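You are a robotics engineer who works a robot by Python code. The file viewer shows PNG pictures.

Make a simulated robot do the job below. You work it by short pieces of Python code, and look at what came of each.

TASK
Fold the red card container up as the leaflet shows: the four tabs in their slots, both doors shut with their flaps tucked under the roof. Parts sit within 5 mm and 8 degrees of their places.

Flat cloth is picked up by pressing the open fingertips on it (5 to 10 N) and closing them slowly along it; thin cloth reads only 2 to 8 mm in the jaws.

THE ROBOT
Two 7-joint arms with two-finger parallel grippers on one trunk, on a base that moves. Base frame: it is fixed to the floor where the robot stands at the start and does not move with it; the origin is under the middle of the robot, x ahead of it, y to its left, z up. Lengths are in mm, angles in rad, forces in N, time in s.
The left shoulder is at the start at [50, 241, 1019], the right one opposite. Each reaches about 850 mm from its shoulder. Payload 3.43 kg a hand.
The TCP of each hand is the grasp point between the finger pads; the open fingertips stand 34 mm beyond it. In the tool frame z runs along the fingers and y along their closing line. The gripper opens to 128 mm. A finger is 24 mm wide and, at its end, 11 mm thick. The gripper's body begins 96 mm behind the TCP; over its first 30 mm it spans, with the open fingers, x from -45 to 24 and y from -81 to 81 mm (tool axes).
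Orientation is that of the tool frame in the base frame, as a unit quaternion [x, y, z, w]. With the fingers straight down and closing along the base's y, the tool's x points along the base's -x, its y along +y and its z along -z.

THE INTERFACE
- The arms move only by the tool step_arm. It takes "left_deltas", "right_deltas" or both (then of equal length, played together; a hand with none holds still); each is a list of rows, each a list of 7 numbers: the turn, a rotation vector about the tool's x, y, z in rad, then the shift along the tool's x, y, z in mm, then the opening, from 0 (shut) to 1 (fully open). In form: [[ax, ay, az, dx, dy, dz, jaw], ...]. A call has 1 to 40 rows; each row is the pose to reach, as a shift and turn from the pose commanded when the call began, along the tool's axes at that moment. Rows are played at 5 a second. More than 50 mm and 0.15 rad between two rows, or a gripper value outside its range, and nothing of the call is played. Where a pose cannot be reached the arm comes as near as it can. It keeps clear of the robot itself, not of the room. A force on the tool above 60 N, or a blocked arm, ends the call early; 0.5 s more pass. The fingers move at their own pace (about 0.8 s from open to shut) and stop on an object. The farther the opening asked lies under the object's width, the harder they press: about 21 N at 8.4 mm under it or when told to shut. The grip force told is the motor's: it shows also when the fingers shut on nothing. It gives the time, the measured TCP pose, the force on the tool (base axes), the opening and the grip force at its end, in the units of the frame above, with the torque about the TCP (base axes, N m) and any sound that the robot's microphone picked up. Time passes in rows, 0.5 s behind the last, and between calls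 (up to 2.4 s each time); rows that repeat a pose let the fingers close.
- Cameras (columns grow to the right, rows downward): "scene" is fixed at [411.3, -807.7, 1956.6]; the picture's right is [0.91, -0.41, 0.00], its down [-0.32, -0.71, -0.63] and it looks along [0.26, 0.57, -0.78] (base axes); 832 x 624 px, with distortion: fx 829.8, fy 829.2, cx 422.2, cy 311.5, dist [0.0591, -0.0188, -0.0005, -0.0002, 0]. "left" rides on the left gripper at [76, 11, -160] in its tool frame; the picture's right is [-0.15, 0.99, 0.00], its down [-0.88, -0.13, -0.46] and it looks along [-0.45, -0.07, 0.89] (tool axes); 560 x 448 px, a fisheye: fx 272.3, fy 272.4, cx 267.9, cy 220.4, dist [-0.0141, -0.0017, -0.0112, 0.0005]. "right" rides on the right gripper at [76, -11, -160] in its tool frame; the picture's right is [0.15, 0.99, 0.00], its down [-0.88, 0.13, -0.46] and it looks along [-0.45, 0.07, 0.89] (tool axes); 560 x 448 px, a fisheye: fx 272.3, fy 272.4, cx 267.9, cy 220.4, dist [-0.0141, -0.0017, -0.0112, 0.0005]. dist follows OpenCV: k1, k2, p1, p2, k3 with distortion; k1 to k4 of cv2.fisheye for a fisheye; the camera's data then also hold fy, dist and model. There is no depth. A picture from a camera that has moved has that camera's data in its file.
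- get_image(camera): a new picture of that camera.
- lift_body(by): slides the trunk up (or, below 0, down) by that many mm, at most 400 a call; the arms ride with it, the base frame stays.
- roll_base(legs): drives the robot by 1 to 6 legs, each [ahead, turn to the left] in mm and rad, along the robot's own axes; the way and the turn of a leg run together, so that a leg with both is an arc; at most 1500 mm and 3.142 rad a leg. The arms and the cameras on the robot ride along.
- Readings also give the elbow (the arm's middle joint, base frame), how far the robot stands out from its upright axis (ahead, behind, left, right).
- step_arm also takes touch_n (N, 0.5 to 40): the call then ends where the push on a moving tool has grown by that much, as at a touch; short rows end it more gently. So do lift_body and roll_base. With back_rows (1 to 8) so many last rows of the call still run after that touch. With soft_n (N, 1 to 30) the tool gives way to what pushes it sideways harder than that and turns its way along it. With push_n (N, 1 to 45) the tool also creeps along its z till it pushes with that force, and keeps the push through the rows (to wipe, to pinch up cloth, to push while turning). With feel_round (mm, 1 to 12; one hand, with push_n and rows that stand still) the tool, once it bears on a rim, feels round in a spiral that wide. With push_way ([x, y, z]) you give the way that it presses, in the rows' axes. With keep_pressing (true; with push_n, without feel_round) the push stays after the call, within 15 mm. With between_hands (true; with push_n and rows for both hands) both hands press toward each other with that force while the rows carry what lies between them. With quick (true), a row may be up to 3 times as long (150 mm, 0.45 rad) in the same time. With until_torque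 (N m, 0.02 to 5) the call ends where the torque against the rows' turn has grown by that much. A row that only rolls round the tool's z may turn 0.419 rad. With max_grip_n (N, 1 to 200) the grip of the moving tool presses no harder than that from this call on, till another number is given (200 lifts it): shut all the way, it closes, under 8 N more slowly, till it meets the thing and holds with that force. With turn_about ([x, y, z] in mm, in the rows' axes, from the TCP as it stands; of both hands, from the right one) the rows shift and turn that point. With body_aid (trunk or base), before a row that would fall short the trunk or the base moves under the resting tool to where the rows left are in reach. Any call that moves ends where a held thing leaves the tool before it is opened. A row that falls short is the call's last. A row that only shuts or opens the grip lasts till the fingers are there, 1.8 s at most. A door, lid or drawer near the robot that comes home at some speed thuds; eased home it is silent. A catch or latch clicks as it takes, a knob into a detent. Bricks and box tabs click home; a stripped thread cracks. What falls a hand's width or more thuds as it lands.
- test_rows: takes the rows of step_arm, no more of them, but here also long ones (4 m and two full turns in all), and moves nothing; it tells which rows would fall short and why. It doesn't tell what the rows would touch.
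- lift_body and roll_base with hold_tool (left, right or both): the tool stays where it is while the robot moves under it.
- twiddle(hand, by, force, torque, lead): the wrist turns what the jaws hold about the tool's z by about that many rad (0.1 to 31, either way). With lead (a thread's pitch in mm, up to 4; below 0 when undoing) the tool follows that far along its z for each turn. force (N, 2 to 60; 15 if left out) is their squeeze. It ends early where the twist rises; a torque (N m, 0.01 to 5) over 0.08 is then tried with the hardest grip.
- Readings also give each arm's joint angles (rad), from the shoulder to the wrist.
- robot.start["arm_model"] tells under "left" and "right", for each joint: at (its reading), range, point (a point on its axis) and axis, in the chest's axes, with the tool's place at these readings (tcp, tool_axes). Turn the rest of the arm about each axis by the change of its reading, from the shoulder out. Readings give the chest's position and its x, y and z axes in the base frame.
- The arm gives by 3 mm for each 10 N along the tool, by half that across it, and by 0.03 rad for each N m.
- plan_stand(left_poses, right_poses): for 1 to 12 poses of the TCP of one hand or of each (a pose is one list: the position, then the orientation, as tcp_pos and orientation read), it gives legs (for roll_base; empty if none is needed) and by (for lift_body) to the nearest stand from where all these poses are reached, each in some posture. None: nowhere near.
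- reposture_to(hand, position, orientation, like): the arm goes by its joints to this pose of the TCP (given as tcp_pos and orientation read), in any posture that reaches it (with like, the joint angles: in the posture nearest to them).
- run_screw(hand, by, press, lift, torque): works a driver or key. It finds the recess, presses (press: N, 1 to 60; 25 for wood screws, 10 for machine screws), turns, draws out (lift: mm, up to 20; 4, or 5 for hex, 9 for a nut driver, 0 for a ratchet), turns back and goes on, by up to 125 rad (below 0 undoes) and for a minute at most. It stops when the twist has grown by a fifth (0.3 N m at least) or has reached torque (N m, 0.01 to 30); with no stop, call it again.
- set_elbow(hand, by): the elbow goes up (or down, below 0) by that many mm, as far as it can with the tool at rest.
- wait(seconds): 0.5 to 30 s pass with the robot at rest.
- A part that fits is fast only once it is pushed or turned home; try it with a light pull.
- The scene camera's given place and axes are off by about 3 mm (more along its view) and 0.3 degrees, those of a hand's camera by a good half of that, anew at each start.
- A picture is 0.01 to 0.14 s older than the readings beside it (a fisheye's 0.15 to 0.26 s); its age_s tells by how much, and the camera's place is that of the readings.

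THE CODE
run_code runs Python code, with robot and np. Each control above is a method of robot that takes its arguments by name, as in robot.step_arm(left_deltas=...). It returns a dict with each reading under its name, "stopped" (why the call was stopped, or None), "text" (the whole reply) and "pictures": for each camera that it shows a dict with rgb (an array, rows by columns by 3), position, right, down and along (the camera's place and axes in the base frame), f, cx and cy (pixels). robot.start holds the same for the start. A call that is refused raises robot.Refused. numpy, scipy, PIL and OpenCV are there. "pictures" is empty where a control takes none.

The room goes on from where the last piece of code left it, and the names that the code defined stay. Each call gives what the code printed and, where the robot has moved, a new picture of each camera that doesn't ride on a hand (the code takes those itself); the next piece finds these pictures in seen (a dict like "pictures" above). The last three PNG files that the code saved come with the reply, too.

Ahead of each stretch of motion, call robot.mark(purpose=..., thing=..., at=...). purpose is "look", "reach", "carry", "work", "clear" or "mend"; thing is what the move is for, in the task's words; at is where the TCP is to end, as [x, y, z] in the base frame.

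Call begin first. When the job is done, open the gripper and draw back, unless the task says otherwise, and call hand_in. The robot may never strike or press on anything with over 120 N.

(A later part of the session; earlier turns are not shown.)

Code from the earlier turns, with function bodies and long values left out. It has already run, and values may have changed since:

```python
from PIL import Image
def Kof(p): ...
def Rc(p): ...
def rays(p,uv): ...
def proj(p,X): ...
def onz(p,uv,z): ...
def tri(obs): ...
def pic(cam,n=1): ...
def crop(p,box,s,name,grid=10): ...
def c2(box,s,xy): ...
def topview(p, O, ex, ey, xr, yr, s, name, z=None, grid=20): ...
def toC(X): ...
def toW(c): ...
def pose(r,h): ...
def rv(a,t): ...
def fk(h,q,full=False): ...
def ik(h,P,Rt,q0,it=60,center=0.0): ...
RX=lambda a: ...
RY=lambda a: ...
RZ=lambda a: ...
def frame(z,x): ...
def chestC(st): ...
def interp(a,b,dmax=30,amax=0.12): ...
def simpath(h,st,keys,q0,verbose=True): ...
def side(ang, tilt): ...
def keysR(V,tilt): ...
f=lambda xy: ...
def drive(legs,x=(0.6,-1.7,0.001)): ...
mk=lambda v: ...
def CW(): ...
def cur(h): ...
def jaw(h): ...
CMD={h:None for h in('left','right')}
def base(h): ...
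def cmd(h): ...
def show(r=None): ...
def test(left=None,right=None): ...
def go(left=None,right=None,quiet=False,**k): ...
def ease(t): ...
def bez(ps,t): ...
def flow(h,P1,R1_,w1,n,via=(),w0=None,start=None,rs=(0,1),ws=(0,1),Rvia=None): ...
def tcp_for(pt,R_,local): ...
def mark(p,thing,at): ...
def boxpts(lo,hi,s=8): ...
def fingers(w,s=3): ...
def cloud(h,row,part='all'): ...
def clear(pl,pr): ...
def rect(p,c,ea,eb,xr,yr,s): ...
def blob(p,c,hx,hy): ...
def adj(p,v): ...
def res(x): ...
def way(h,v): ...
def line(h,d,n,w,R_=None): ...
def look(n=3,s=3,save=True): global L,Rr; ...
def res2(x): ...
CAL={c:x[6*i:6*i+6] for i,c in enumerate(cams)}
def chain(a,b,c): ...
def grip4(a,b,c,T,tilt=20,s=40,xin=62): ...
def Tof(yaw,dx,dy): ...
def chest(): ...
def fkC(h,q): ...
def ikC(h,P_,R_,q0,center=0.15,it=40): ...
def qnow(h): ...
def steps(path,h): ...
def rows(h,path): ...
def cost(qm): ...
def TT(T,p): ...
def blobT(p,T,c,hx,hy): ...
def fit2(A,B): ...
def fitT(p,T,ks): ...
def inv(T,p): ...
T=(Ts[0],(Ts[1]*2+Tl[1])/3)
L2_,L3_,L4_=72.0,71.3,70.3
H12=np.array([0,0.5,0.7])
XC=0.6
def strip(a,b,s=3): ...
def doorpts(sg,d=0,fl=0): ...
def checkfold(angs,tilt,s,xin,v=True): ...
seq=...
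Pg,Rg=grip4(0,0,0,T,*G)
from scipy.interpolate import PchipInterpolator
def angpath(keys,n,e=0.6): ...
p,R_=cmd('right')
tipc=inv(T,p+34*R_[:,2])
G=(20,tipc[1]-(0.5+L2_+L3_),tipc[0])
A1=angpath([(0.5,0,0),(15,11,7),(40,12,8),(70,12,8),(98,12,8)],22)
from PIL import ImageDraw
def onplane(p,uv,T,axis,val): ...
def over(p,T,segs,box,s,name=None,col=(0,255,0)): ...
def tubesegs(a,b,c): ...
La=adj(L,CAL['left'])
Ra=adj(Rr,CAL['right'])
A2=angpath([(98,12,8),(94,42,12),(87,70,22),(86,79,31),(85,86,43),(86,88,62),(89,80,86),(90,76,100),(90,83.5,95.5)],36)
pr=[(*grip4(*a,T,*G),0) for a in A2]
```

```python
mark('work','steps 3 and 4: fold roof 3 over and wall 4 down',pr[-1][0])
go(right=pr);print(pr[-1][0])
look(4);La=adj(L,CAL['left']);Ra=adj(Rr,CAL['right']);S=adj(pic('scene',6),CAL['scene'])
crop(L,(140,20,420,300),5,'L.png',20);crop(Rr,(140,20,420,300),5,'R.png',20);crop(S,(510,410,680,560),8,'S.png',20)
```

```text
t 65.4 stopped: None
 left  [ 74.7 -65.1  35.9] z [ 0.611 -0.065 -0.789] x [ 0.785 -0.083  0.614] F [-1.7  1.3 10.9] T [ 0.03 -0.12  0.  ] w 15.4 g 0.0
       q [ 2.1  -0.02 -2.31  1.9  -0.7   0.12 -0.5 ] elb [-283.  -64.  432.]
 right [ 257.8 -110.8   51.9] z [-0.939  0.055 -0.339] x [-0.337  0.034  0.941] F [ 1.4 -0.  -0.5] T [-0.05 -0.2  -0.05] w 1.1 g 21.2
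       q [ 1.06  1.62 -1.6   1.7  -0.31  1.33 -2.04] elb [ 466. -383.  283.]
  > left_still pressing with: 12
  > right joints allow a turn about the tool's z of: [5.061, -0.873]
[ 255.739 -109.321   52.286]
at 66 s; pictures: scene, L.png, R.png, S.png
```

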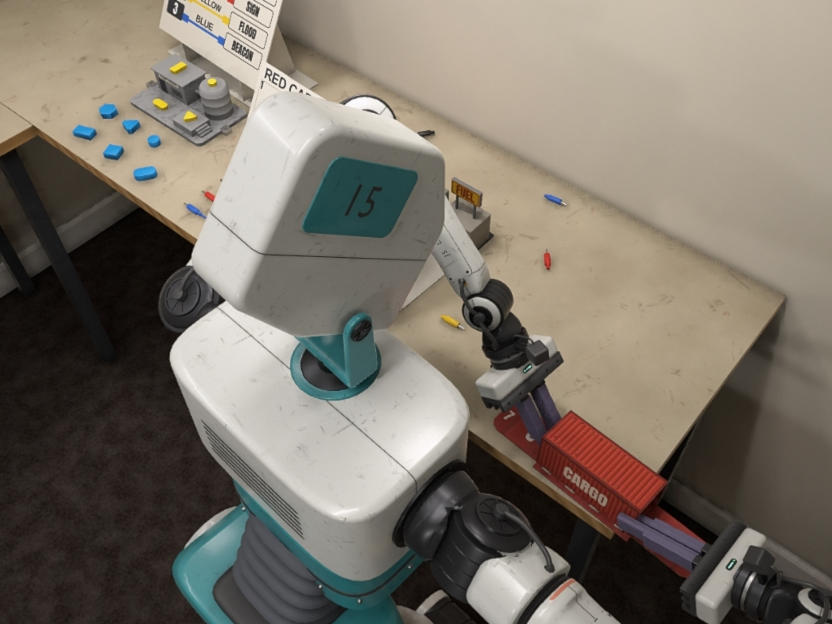

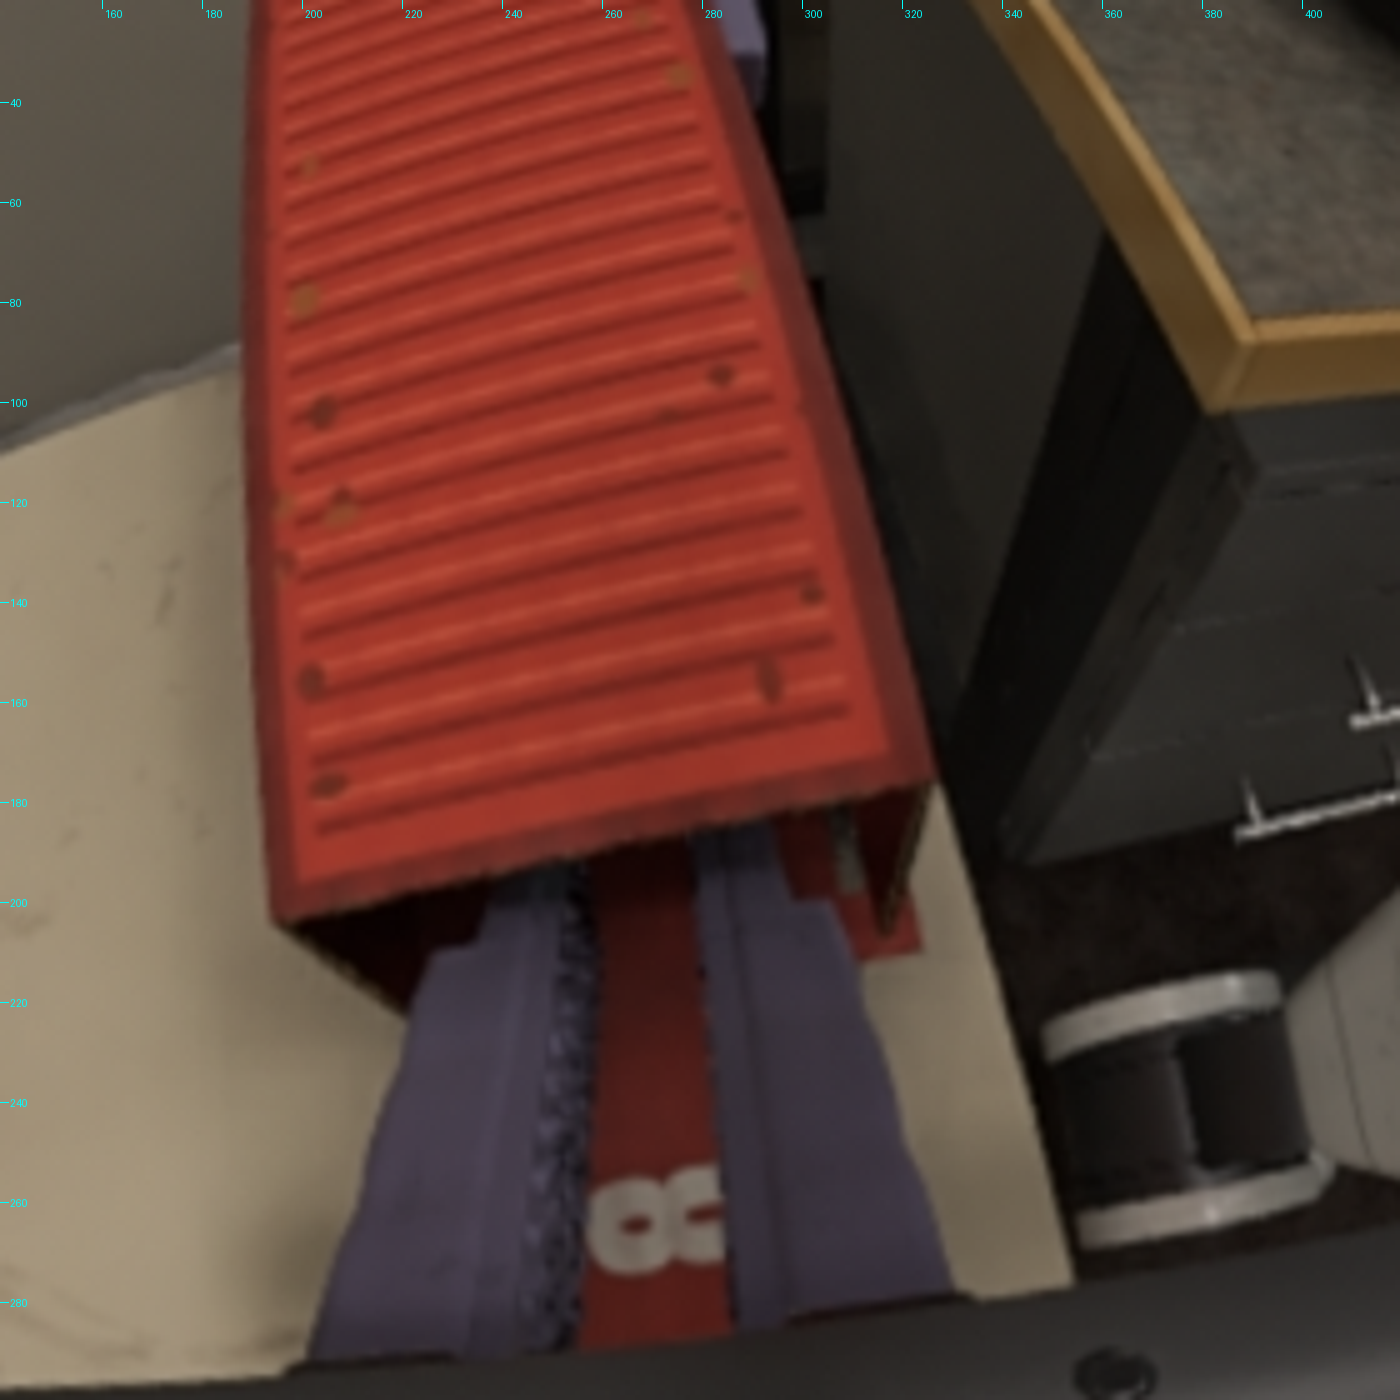

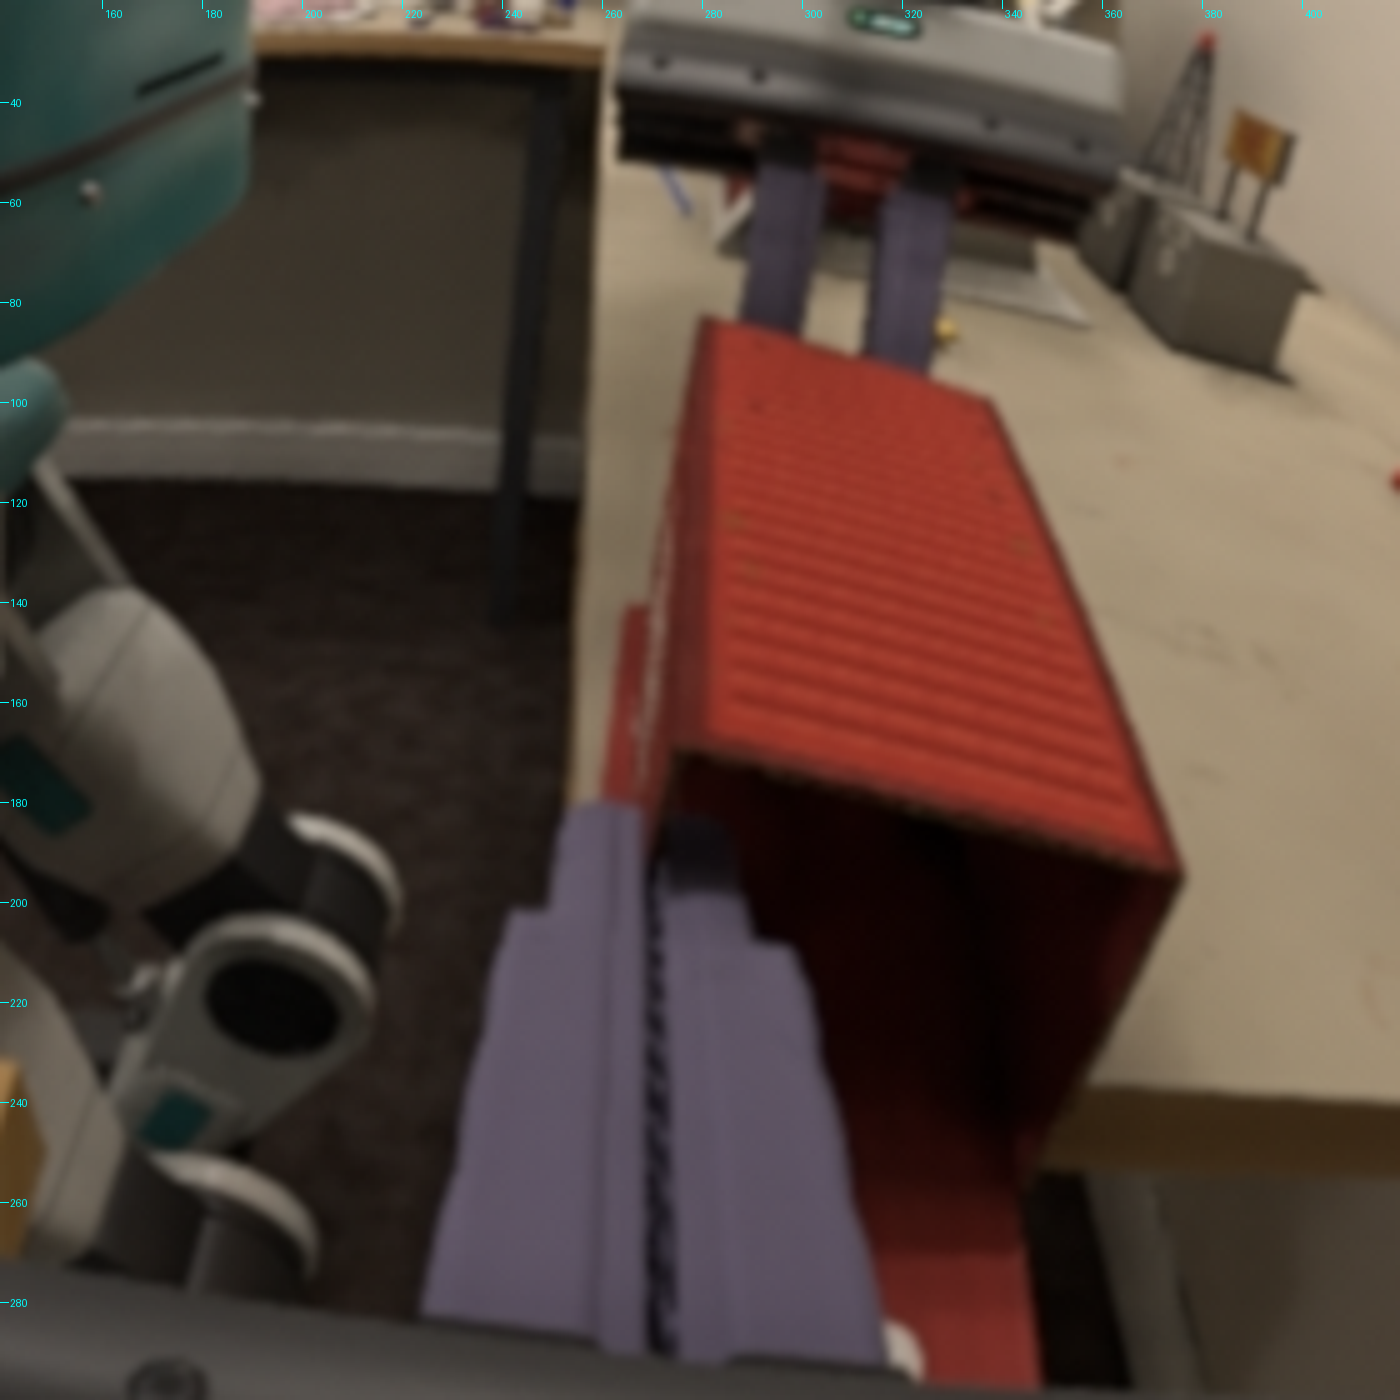

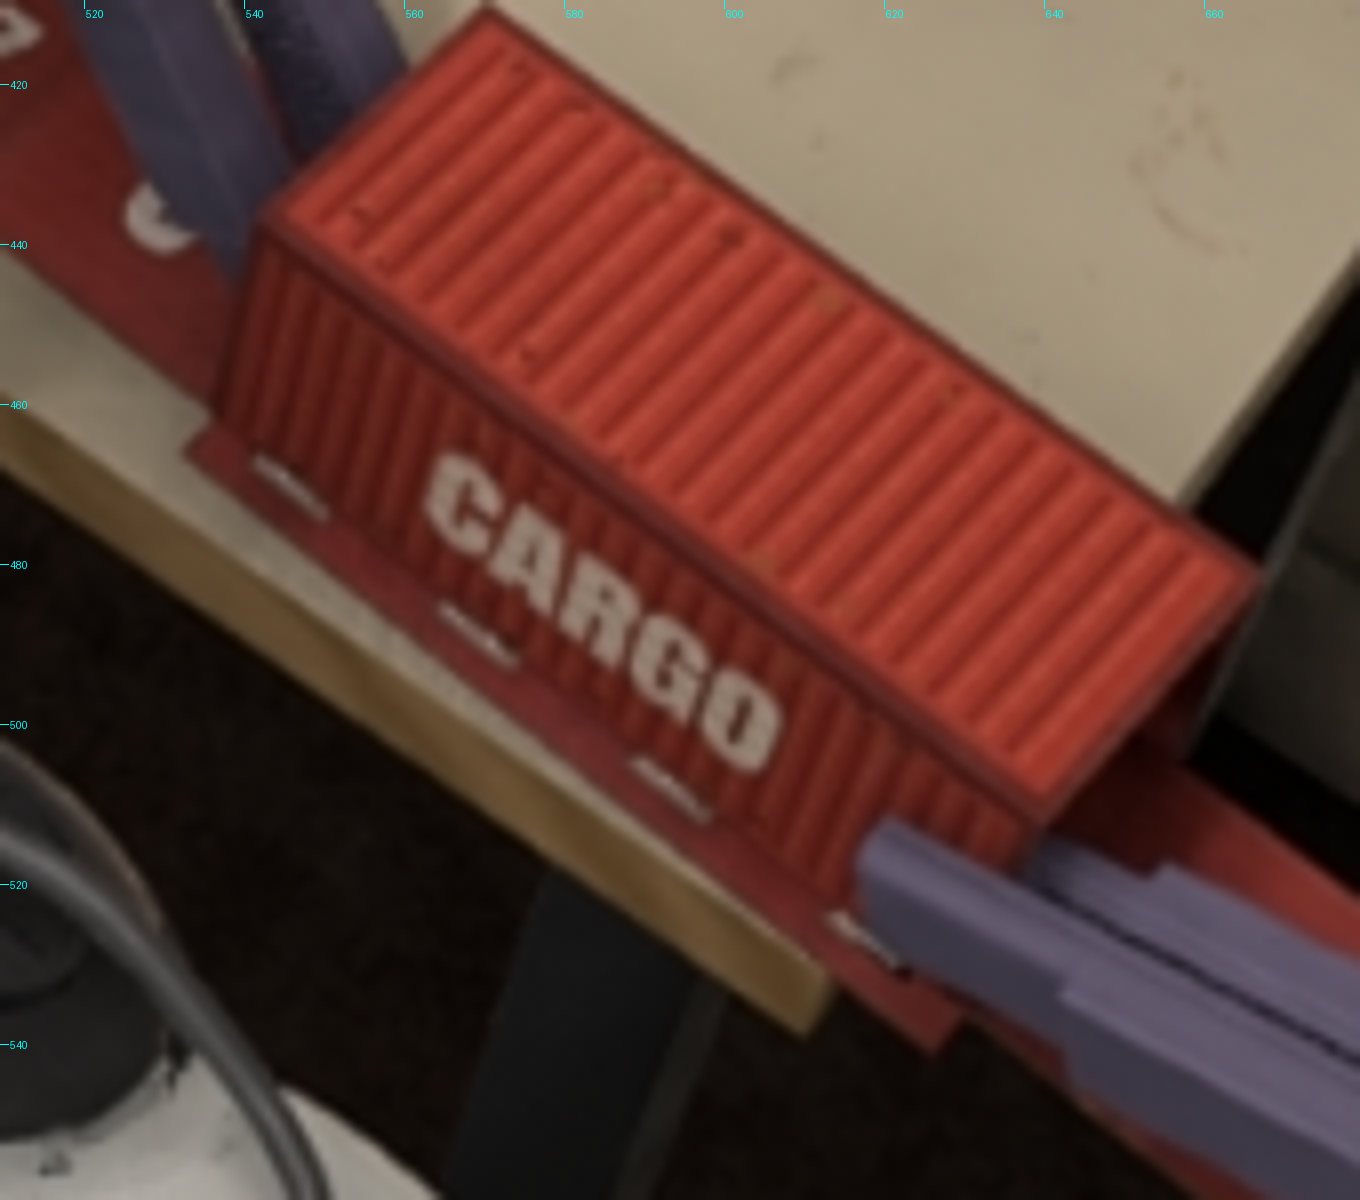

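```python
g=lambda xy:c2((140,20),5,xy);gs=lambda xy:c2((510,410),8,xy)
print('L floor corner',onplane(La,[g((922,949))],T,2,1.9))
print('L slot',onplane(La,[g((851,892)),g((838,815))],T,2,1.9))
xl=onplane(La,[g((922,949))],T,2,1.9)[0,0]
print('L edge',onplane(La,[g((887,937)),g((927,786)),g((282,925))],T,0,xl))
print('L wall corner for z',[onplane(La,[g((887,937))],T,2,z)[0] for z in (7,10,13)])
print('R floor corner',onplane(Ra,[g((626,607))],T,2,1.9))
print('R edge',onplane(Ra,[g((672,752)),g((1178,878)),g((1025,1190))],T,0,XC+85.3))
print('S floor corners',onplane(S,[gs((183,452)),gs((935,1052))],T,2,1.5))
print('S tabs',[onplane(S,[gs(u)],T,0,xx)[0] for u,xx in (((277,472),-65.5),((466,622),-21.5),((657,774),22.5),((855,929),66.6))])
print('S slots',onplane(S,[gs(u) for u in ((322,513),(513,662),(706,815))],T,2,0.5))
X,e=tri([(La,g((887,937))),(S,gs((216,420)))]);print('tri wall corner',inv(T,toC(X)),e)
p,R_=cur('right');print('tip centre',inv(T,p+34*R_[:,2]),chain(90,83.5,95.5))
def gam(p,gm=0.55):
    q=dict(p);q['rgb']=(255*(p['rgb']/255.)**gm).astype(np.uint8);return q
crop(gam(L),(285,165,335,220),20,'a.png',5)
```

```text
L floor corner [[-83.992 -80.184   1.9  ]]
L slot [[-73.012 -70.974   1.9  ]
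 [-60.158 -71.464   1.9  ]]
L edge [[-83.992 -73.415  15.414]
 [-83.992 -71.914  82.725]
 [-83.992  -3.991  76.475]]
L wall corner for z [array([-82.215, -74.483,   7.   ]), array([-82.849, -74.102,  10.   ]), array([-83.482, -73.721,  13.   ])]
R floor corner [[-81.215 -79.35    1.9  ]]
R edge [[ 85.9   -73.68   79.372]
 [ 85.9    -2.532  71.181]
 [ 85.9    -0.374  -1.661]]
S floor corners [[-83.657 -79.838   1.5  ]
 [ 88.073 -81.926   1.5  ]]
S tabs [array([-65.5  , -76.048,  11.719]), array([-21.5  , -75.476,   9.433]), array([ 22.5  , -77.339,  11.931]), array([ 66.6  , -80.735,  18.339])]
S slots [[-56.746 -71.463   0.5  ]
 [-12.08  -71.597   0.5  ]
 [ 31.843 -72.114   0.5  ]]
tri wall corner [-81.998 -73.955   8.334] [0.6114148837800959, 0.6114148837801763]
tip centre [ 67.182 -72.142  40.379] (array([ 0. ,  0.5, 72.7]), array([  0.   , -70.342,  80.771]), array([  0.   , -71.569,  10.482]))
at 66 s; pictures: a.png
```

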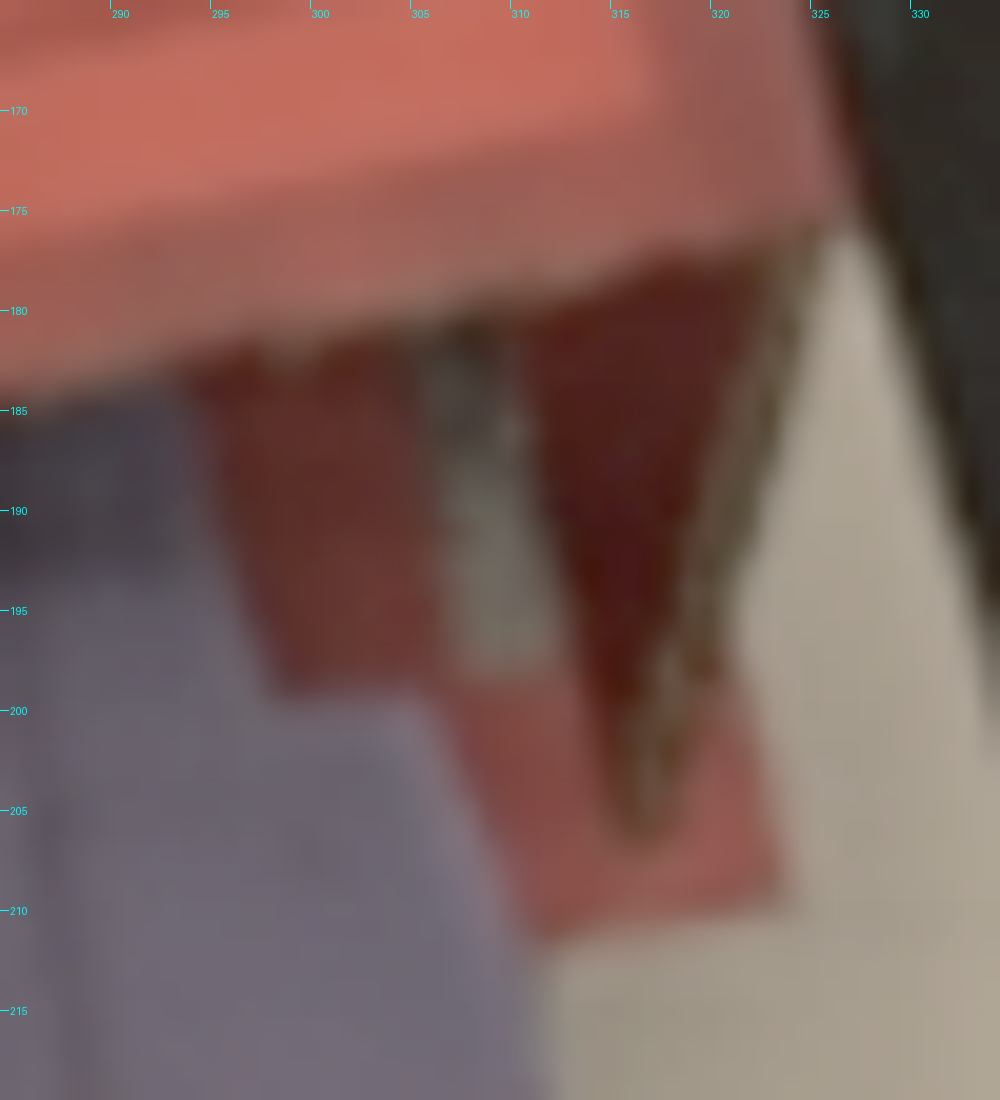

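```python
p,R_=cmd('right');uY=T[0][:,1]
pr=[(p+uY*a+[0,0,b],R_,0) for a,b in [(1.2,-1),(2.4,-2.5),(3,-4)]+[(3,-4-0.7*i) for i in range(1,13)]]
mark('work','step 4: put the four tabs in their slots',p+uY*3+[0,0,-8.5])
go(right=pr,touch_n=5)
p,R_=cur('right');print('tip centre',inv(T,p+34*R_[:,2]))
look(4,save=False);La=adj(L,CAL['left']);Ra=adj(Rr,CAL['right']);S=adj(pic('scene',6),CAL['scene'])
crop(gam(L),(285,165,335,220),20,'a.png',5);crop(S,(510,410,680,560),8,'S.png',20)
```

```text
t 67.6 stopped: stopped in row 8 (right hand): the force on the tool changed by as much as was asked; the commanded pose now lies on the row's line, as far along as the tool got
 left  [ 74.7 -65.1  35.9] z [ 0.611 -0.065 -0.789] x [ 0.785 -0.083  0.614] F [-1.8  0.8 12. ] T [ 0.02 -0.08  0.03] w 15.4 g 0.0
       q [ 2.1  -0.02 -2.31  1.9  -0.7   0.12 -0.5 ] elb [-283.  -64.  432.]
 right [ 257.3 -107.1   44.8] z [-0.939  0.054 -0.34 ] x [-0.338  0.035  0.94 ] F [0.9 0.5 0.4] T [-0.06 -0.19 -0.03] w 1.1 g 21.5
       q [ 1.06  1.6  -1.6   1.67 -0.3   1.32 -2.05] elb [ 468. -377.  283.]
  > left_still pressing with: 12
  > right joints allow a turn about the tool's z of: [5.061, -0.873]
  > stopped in row 8 (right hand): the force on the tool changed by as much as was asked; the commanded pose now lies on the row's line, as far along as the tool got
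tip centre [ 66.415 -68.61   33.25 ]
at 68 s; pictures: scene, a.png, S.png
```

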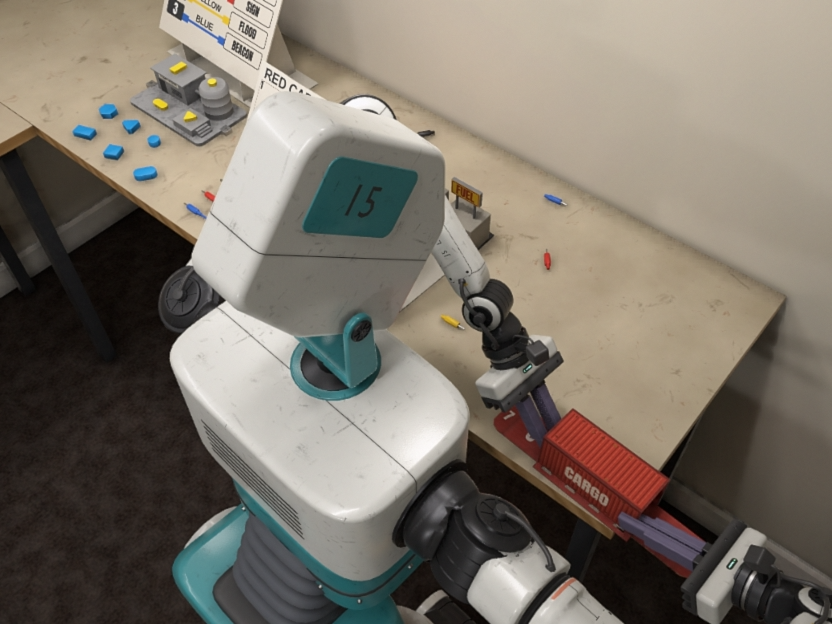

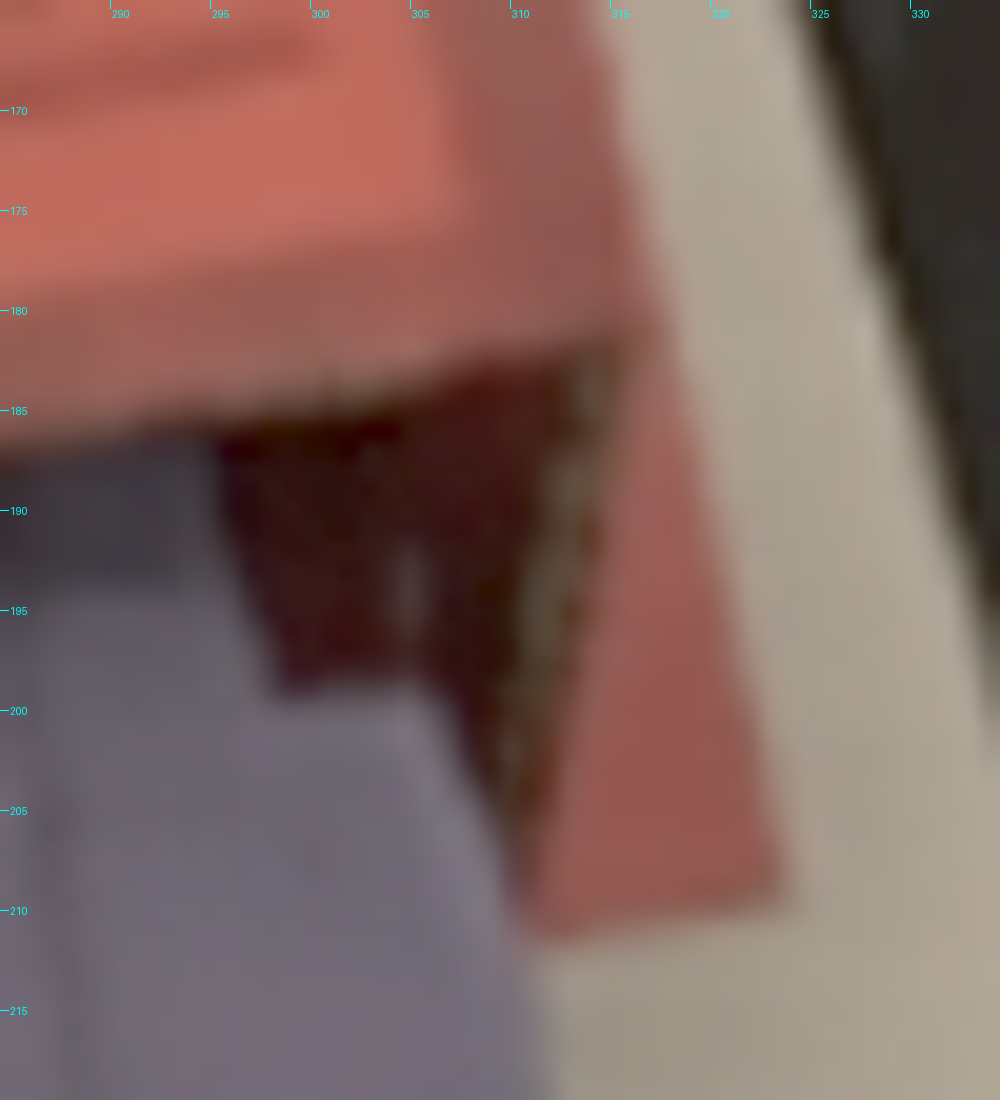

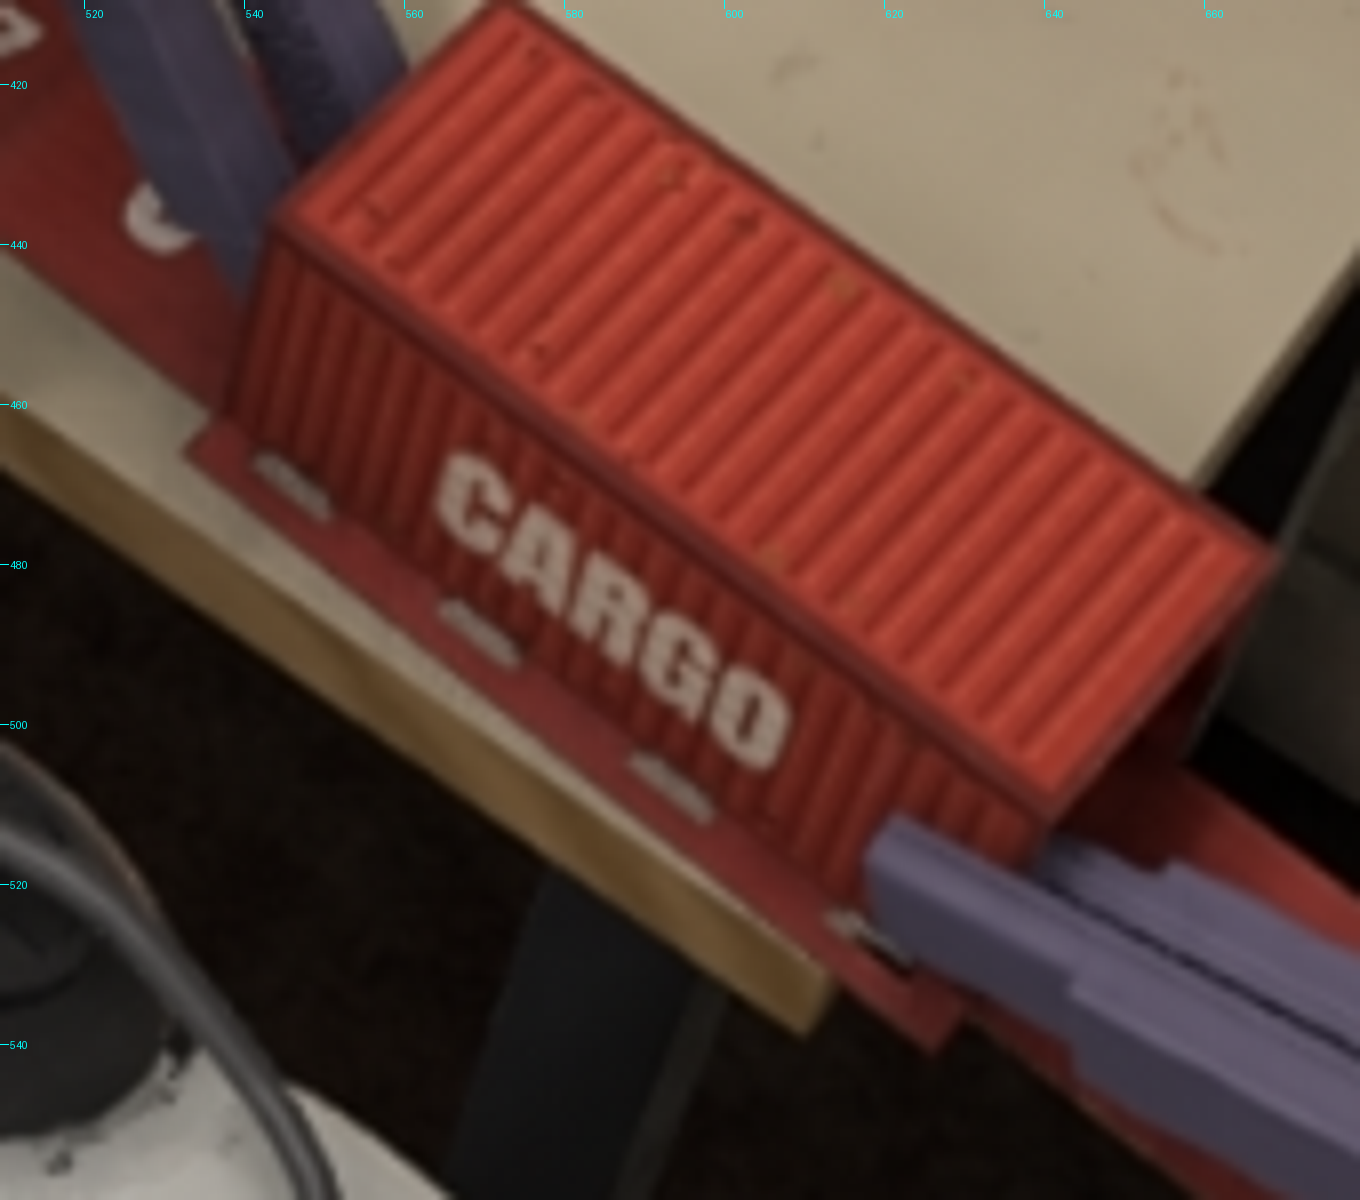

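```python
p,R_=cmd('right')
pr=[(p+uY*a,R_,0) for a in (-0.6,-1.2,-1.8,-2.2,-2.4,-2.4,-2.4)]
go(right=pr,push_n=5,push_way=way('right',[0,0,-1]))
p,R_=cur('right');print('tip centre',inv(T,p+34*R_[:,2]))
look(4,save=False);La=adj(L,CAL['left']);Ra=adj(Rr,CAL['right']);S=adj(pic('scene',6),CAL['scene'])
crop(gam(L),(285,165,335,220),20,'a.png',5);crop(S,(510,410,680,560),8,'S.png',20)
```

```text
t 69.1 stopped: None
 left  [ 74.7 -65.2  35.9] z [ 0.611 -0.065 -0.789] x [ 0.785 -0.083  0.614] F [-2.   0.7 11.5] T [ 0.05 -0.07 -0.01] w 15.4 g 0.0
       q [ 2.1  -0.02 -2.31  1.9  -0.7   0.12 -0.5 ] elb [-283.  -64.  432.]
 right [ 257.2 -107.4   44.7] z [-0.94   0.055 -0.336] x [-0.335  0.032  0.942] F [3.3 1.7 4.6] T [ 0.03 -0.19 -0.11] w 1.1 g 20.9
       q [ 1.05  1.6  -1.6   1.67 -0.3   1.32 -2.06] elb [ 468. -377.  283.]
  > left_mean force: [0.66, 1.92, 11.47]
  > left_still pressing with: 12
  > right_mean force: [3.44, -2.96, 4.5]
  > right joints allow a turn about the tool's z of: [5.061, -0.873]
tip centre [ 66.348 -68.895  33.272]
at 69 s; pictures: scene, a.png, S.png
```

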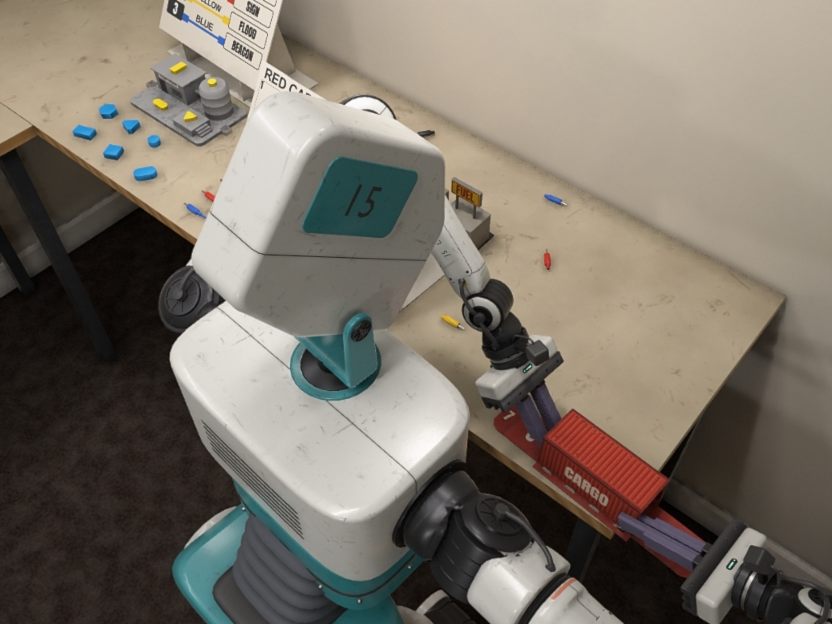

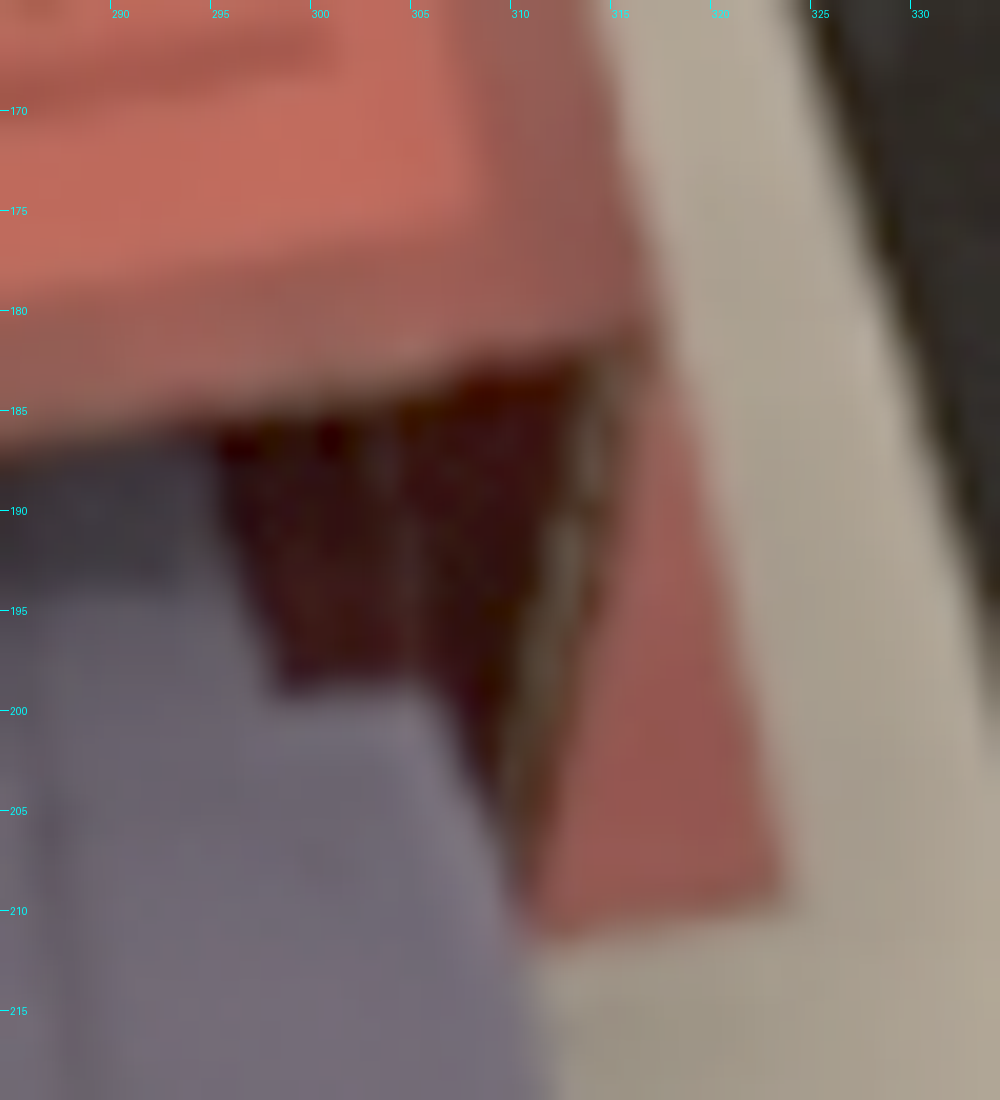

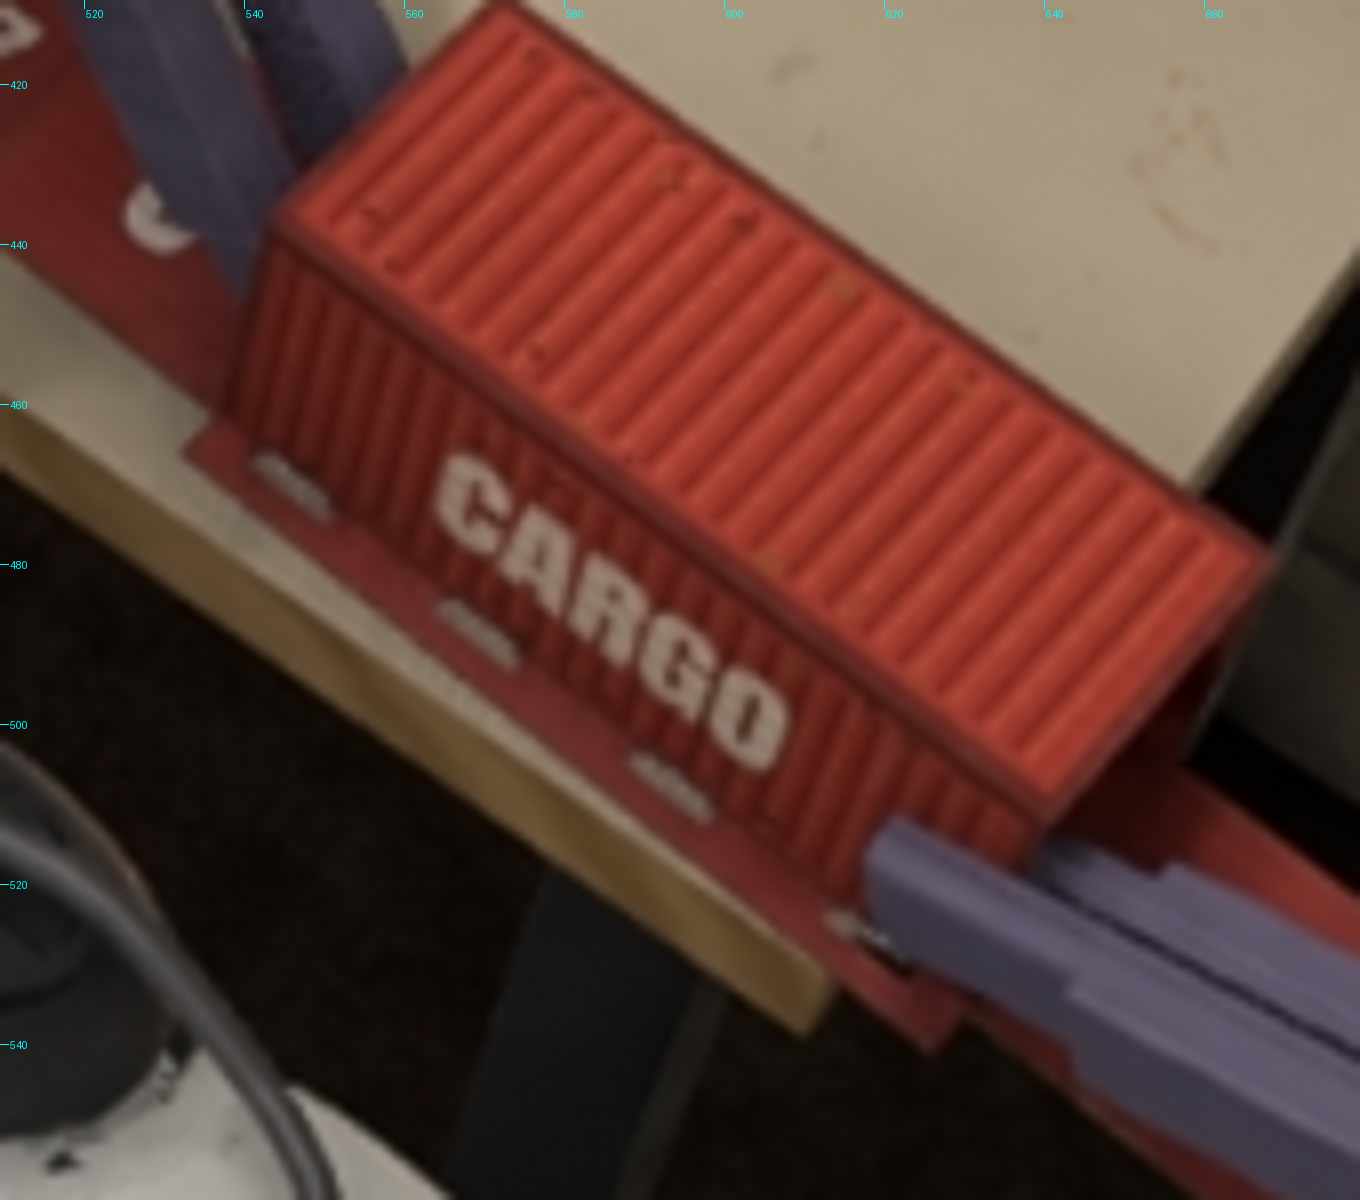

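```python
p,R_=cmd('right')
pr=[(p+uY*a,R_,0) for a in (-0.6,-1.2,-1.8,-2.3,-2.6,-2.6)]
go(right=pr,push_n=4,push_way=way('right',[0,0,-1]))
p,R_=cur('right');print('tip centre',inv(T,p+34*R_[:,2]))
look(4,save=False);La=adj(L,CAL['left']);Ra=adj(Rr,CAL['right']);S=adj(pic('scene',6),CAL['scene'])
crop(gam(L),(285,165,335,220),20,'a.png',5);crop(S,(510,410,680,560),8,'S.png',20)
```

```text
t 70.5 stopped: None
 left  [ 74.8 -65.3  35.9] z [ 0.611 -0.065 -0.789] x [ 0.784 -0.086  0.614] F [-1.3  1.7 11.6] T [ 0.01 -0.09 -0.04] w 15.4 g 0.0
       q [ 2.1  -0.02 -2.3   1.89 -0.71  0.12 -0.5 ] elb [-283.  -64.  432.]
 right [ 257.2 -110.5   43.9] z [-0.94   0.057 -0.337] x [-0.336  0.034  0.941] F [3.5 1.6 4.1] T [ 0.1  -0.29 -0.17] w 1.1 g 20.6
       q [ 1.05  1.6  -1.6   1.68 -0.3   1.32 -2.06] elb [ 468. -375.  281.]
  > left_still pressing with: 12
  > right joints allow a turn about the tool's z of: [5.061, -0.873]
  > heard: click, click, click, click
tip centre [ 66.476 -71.895  32.438]
at 71 s; pictures: scene, a.png, S.png
```

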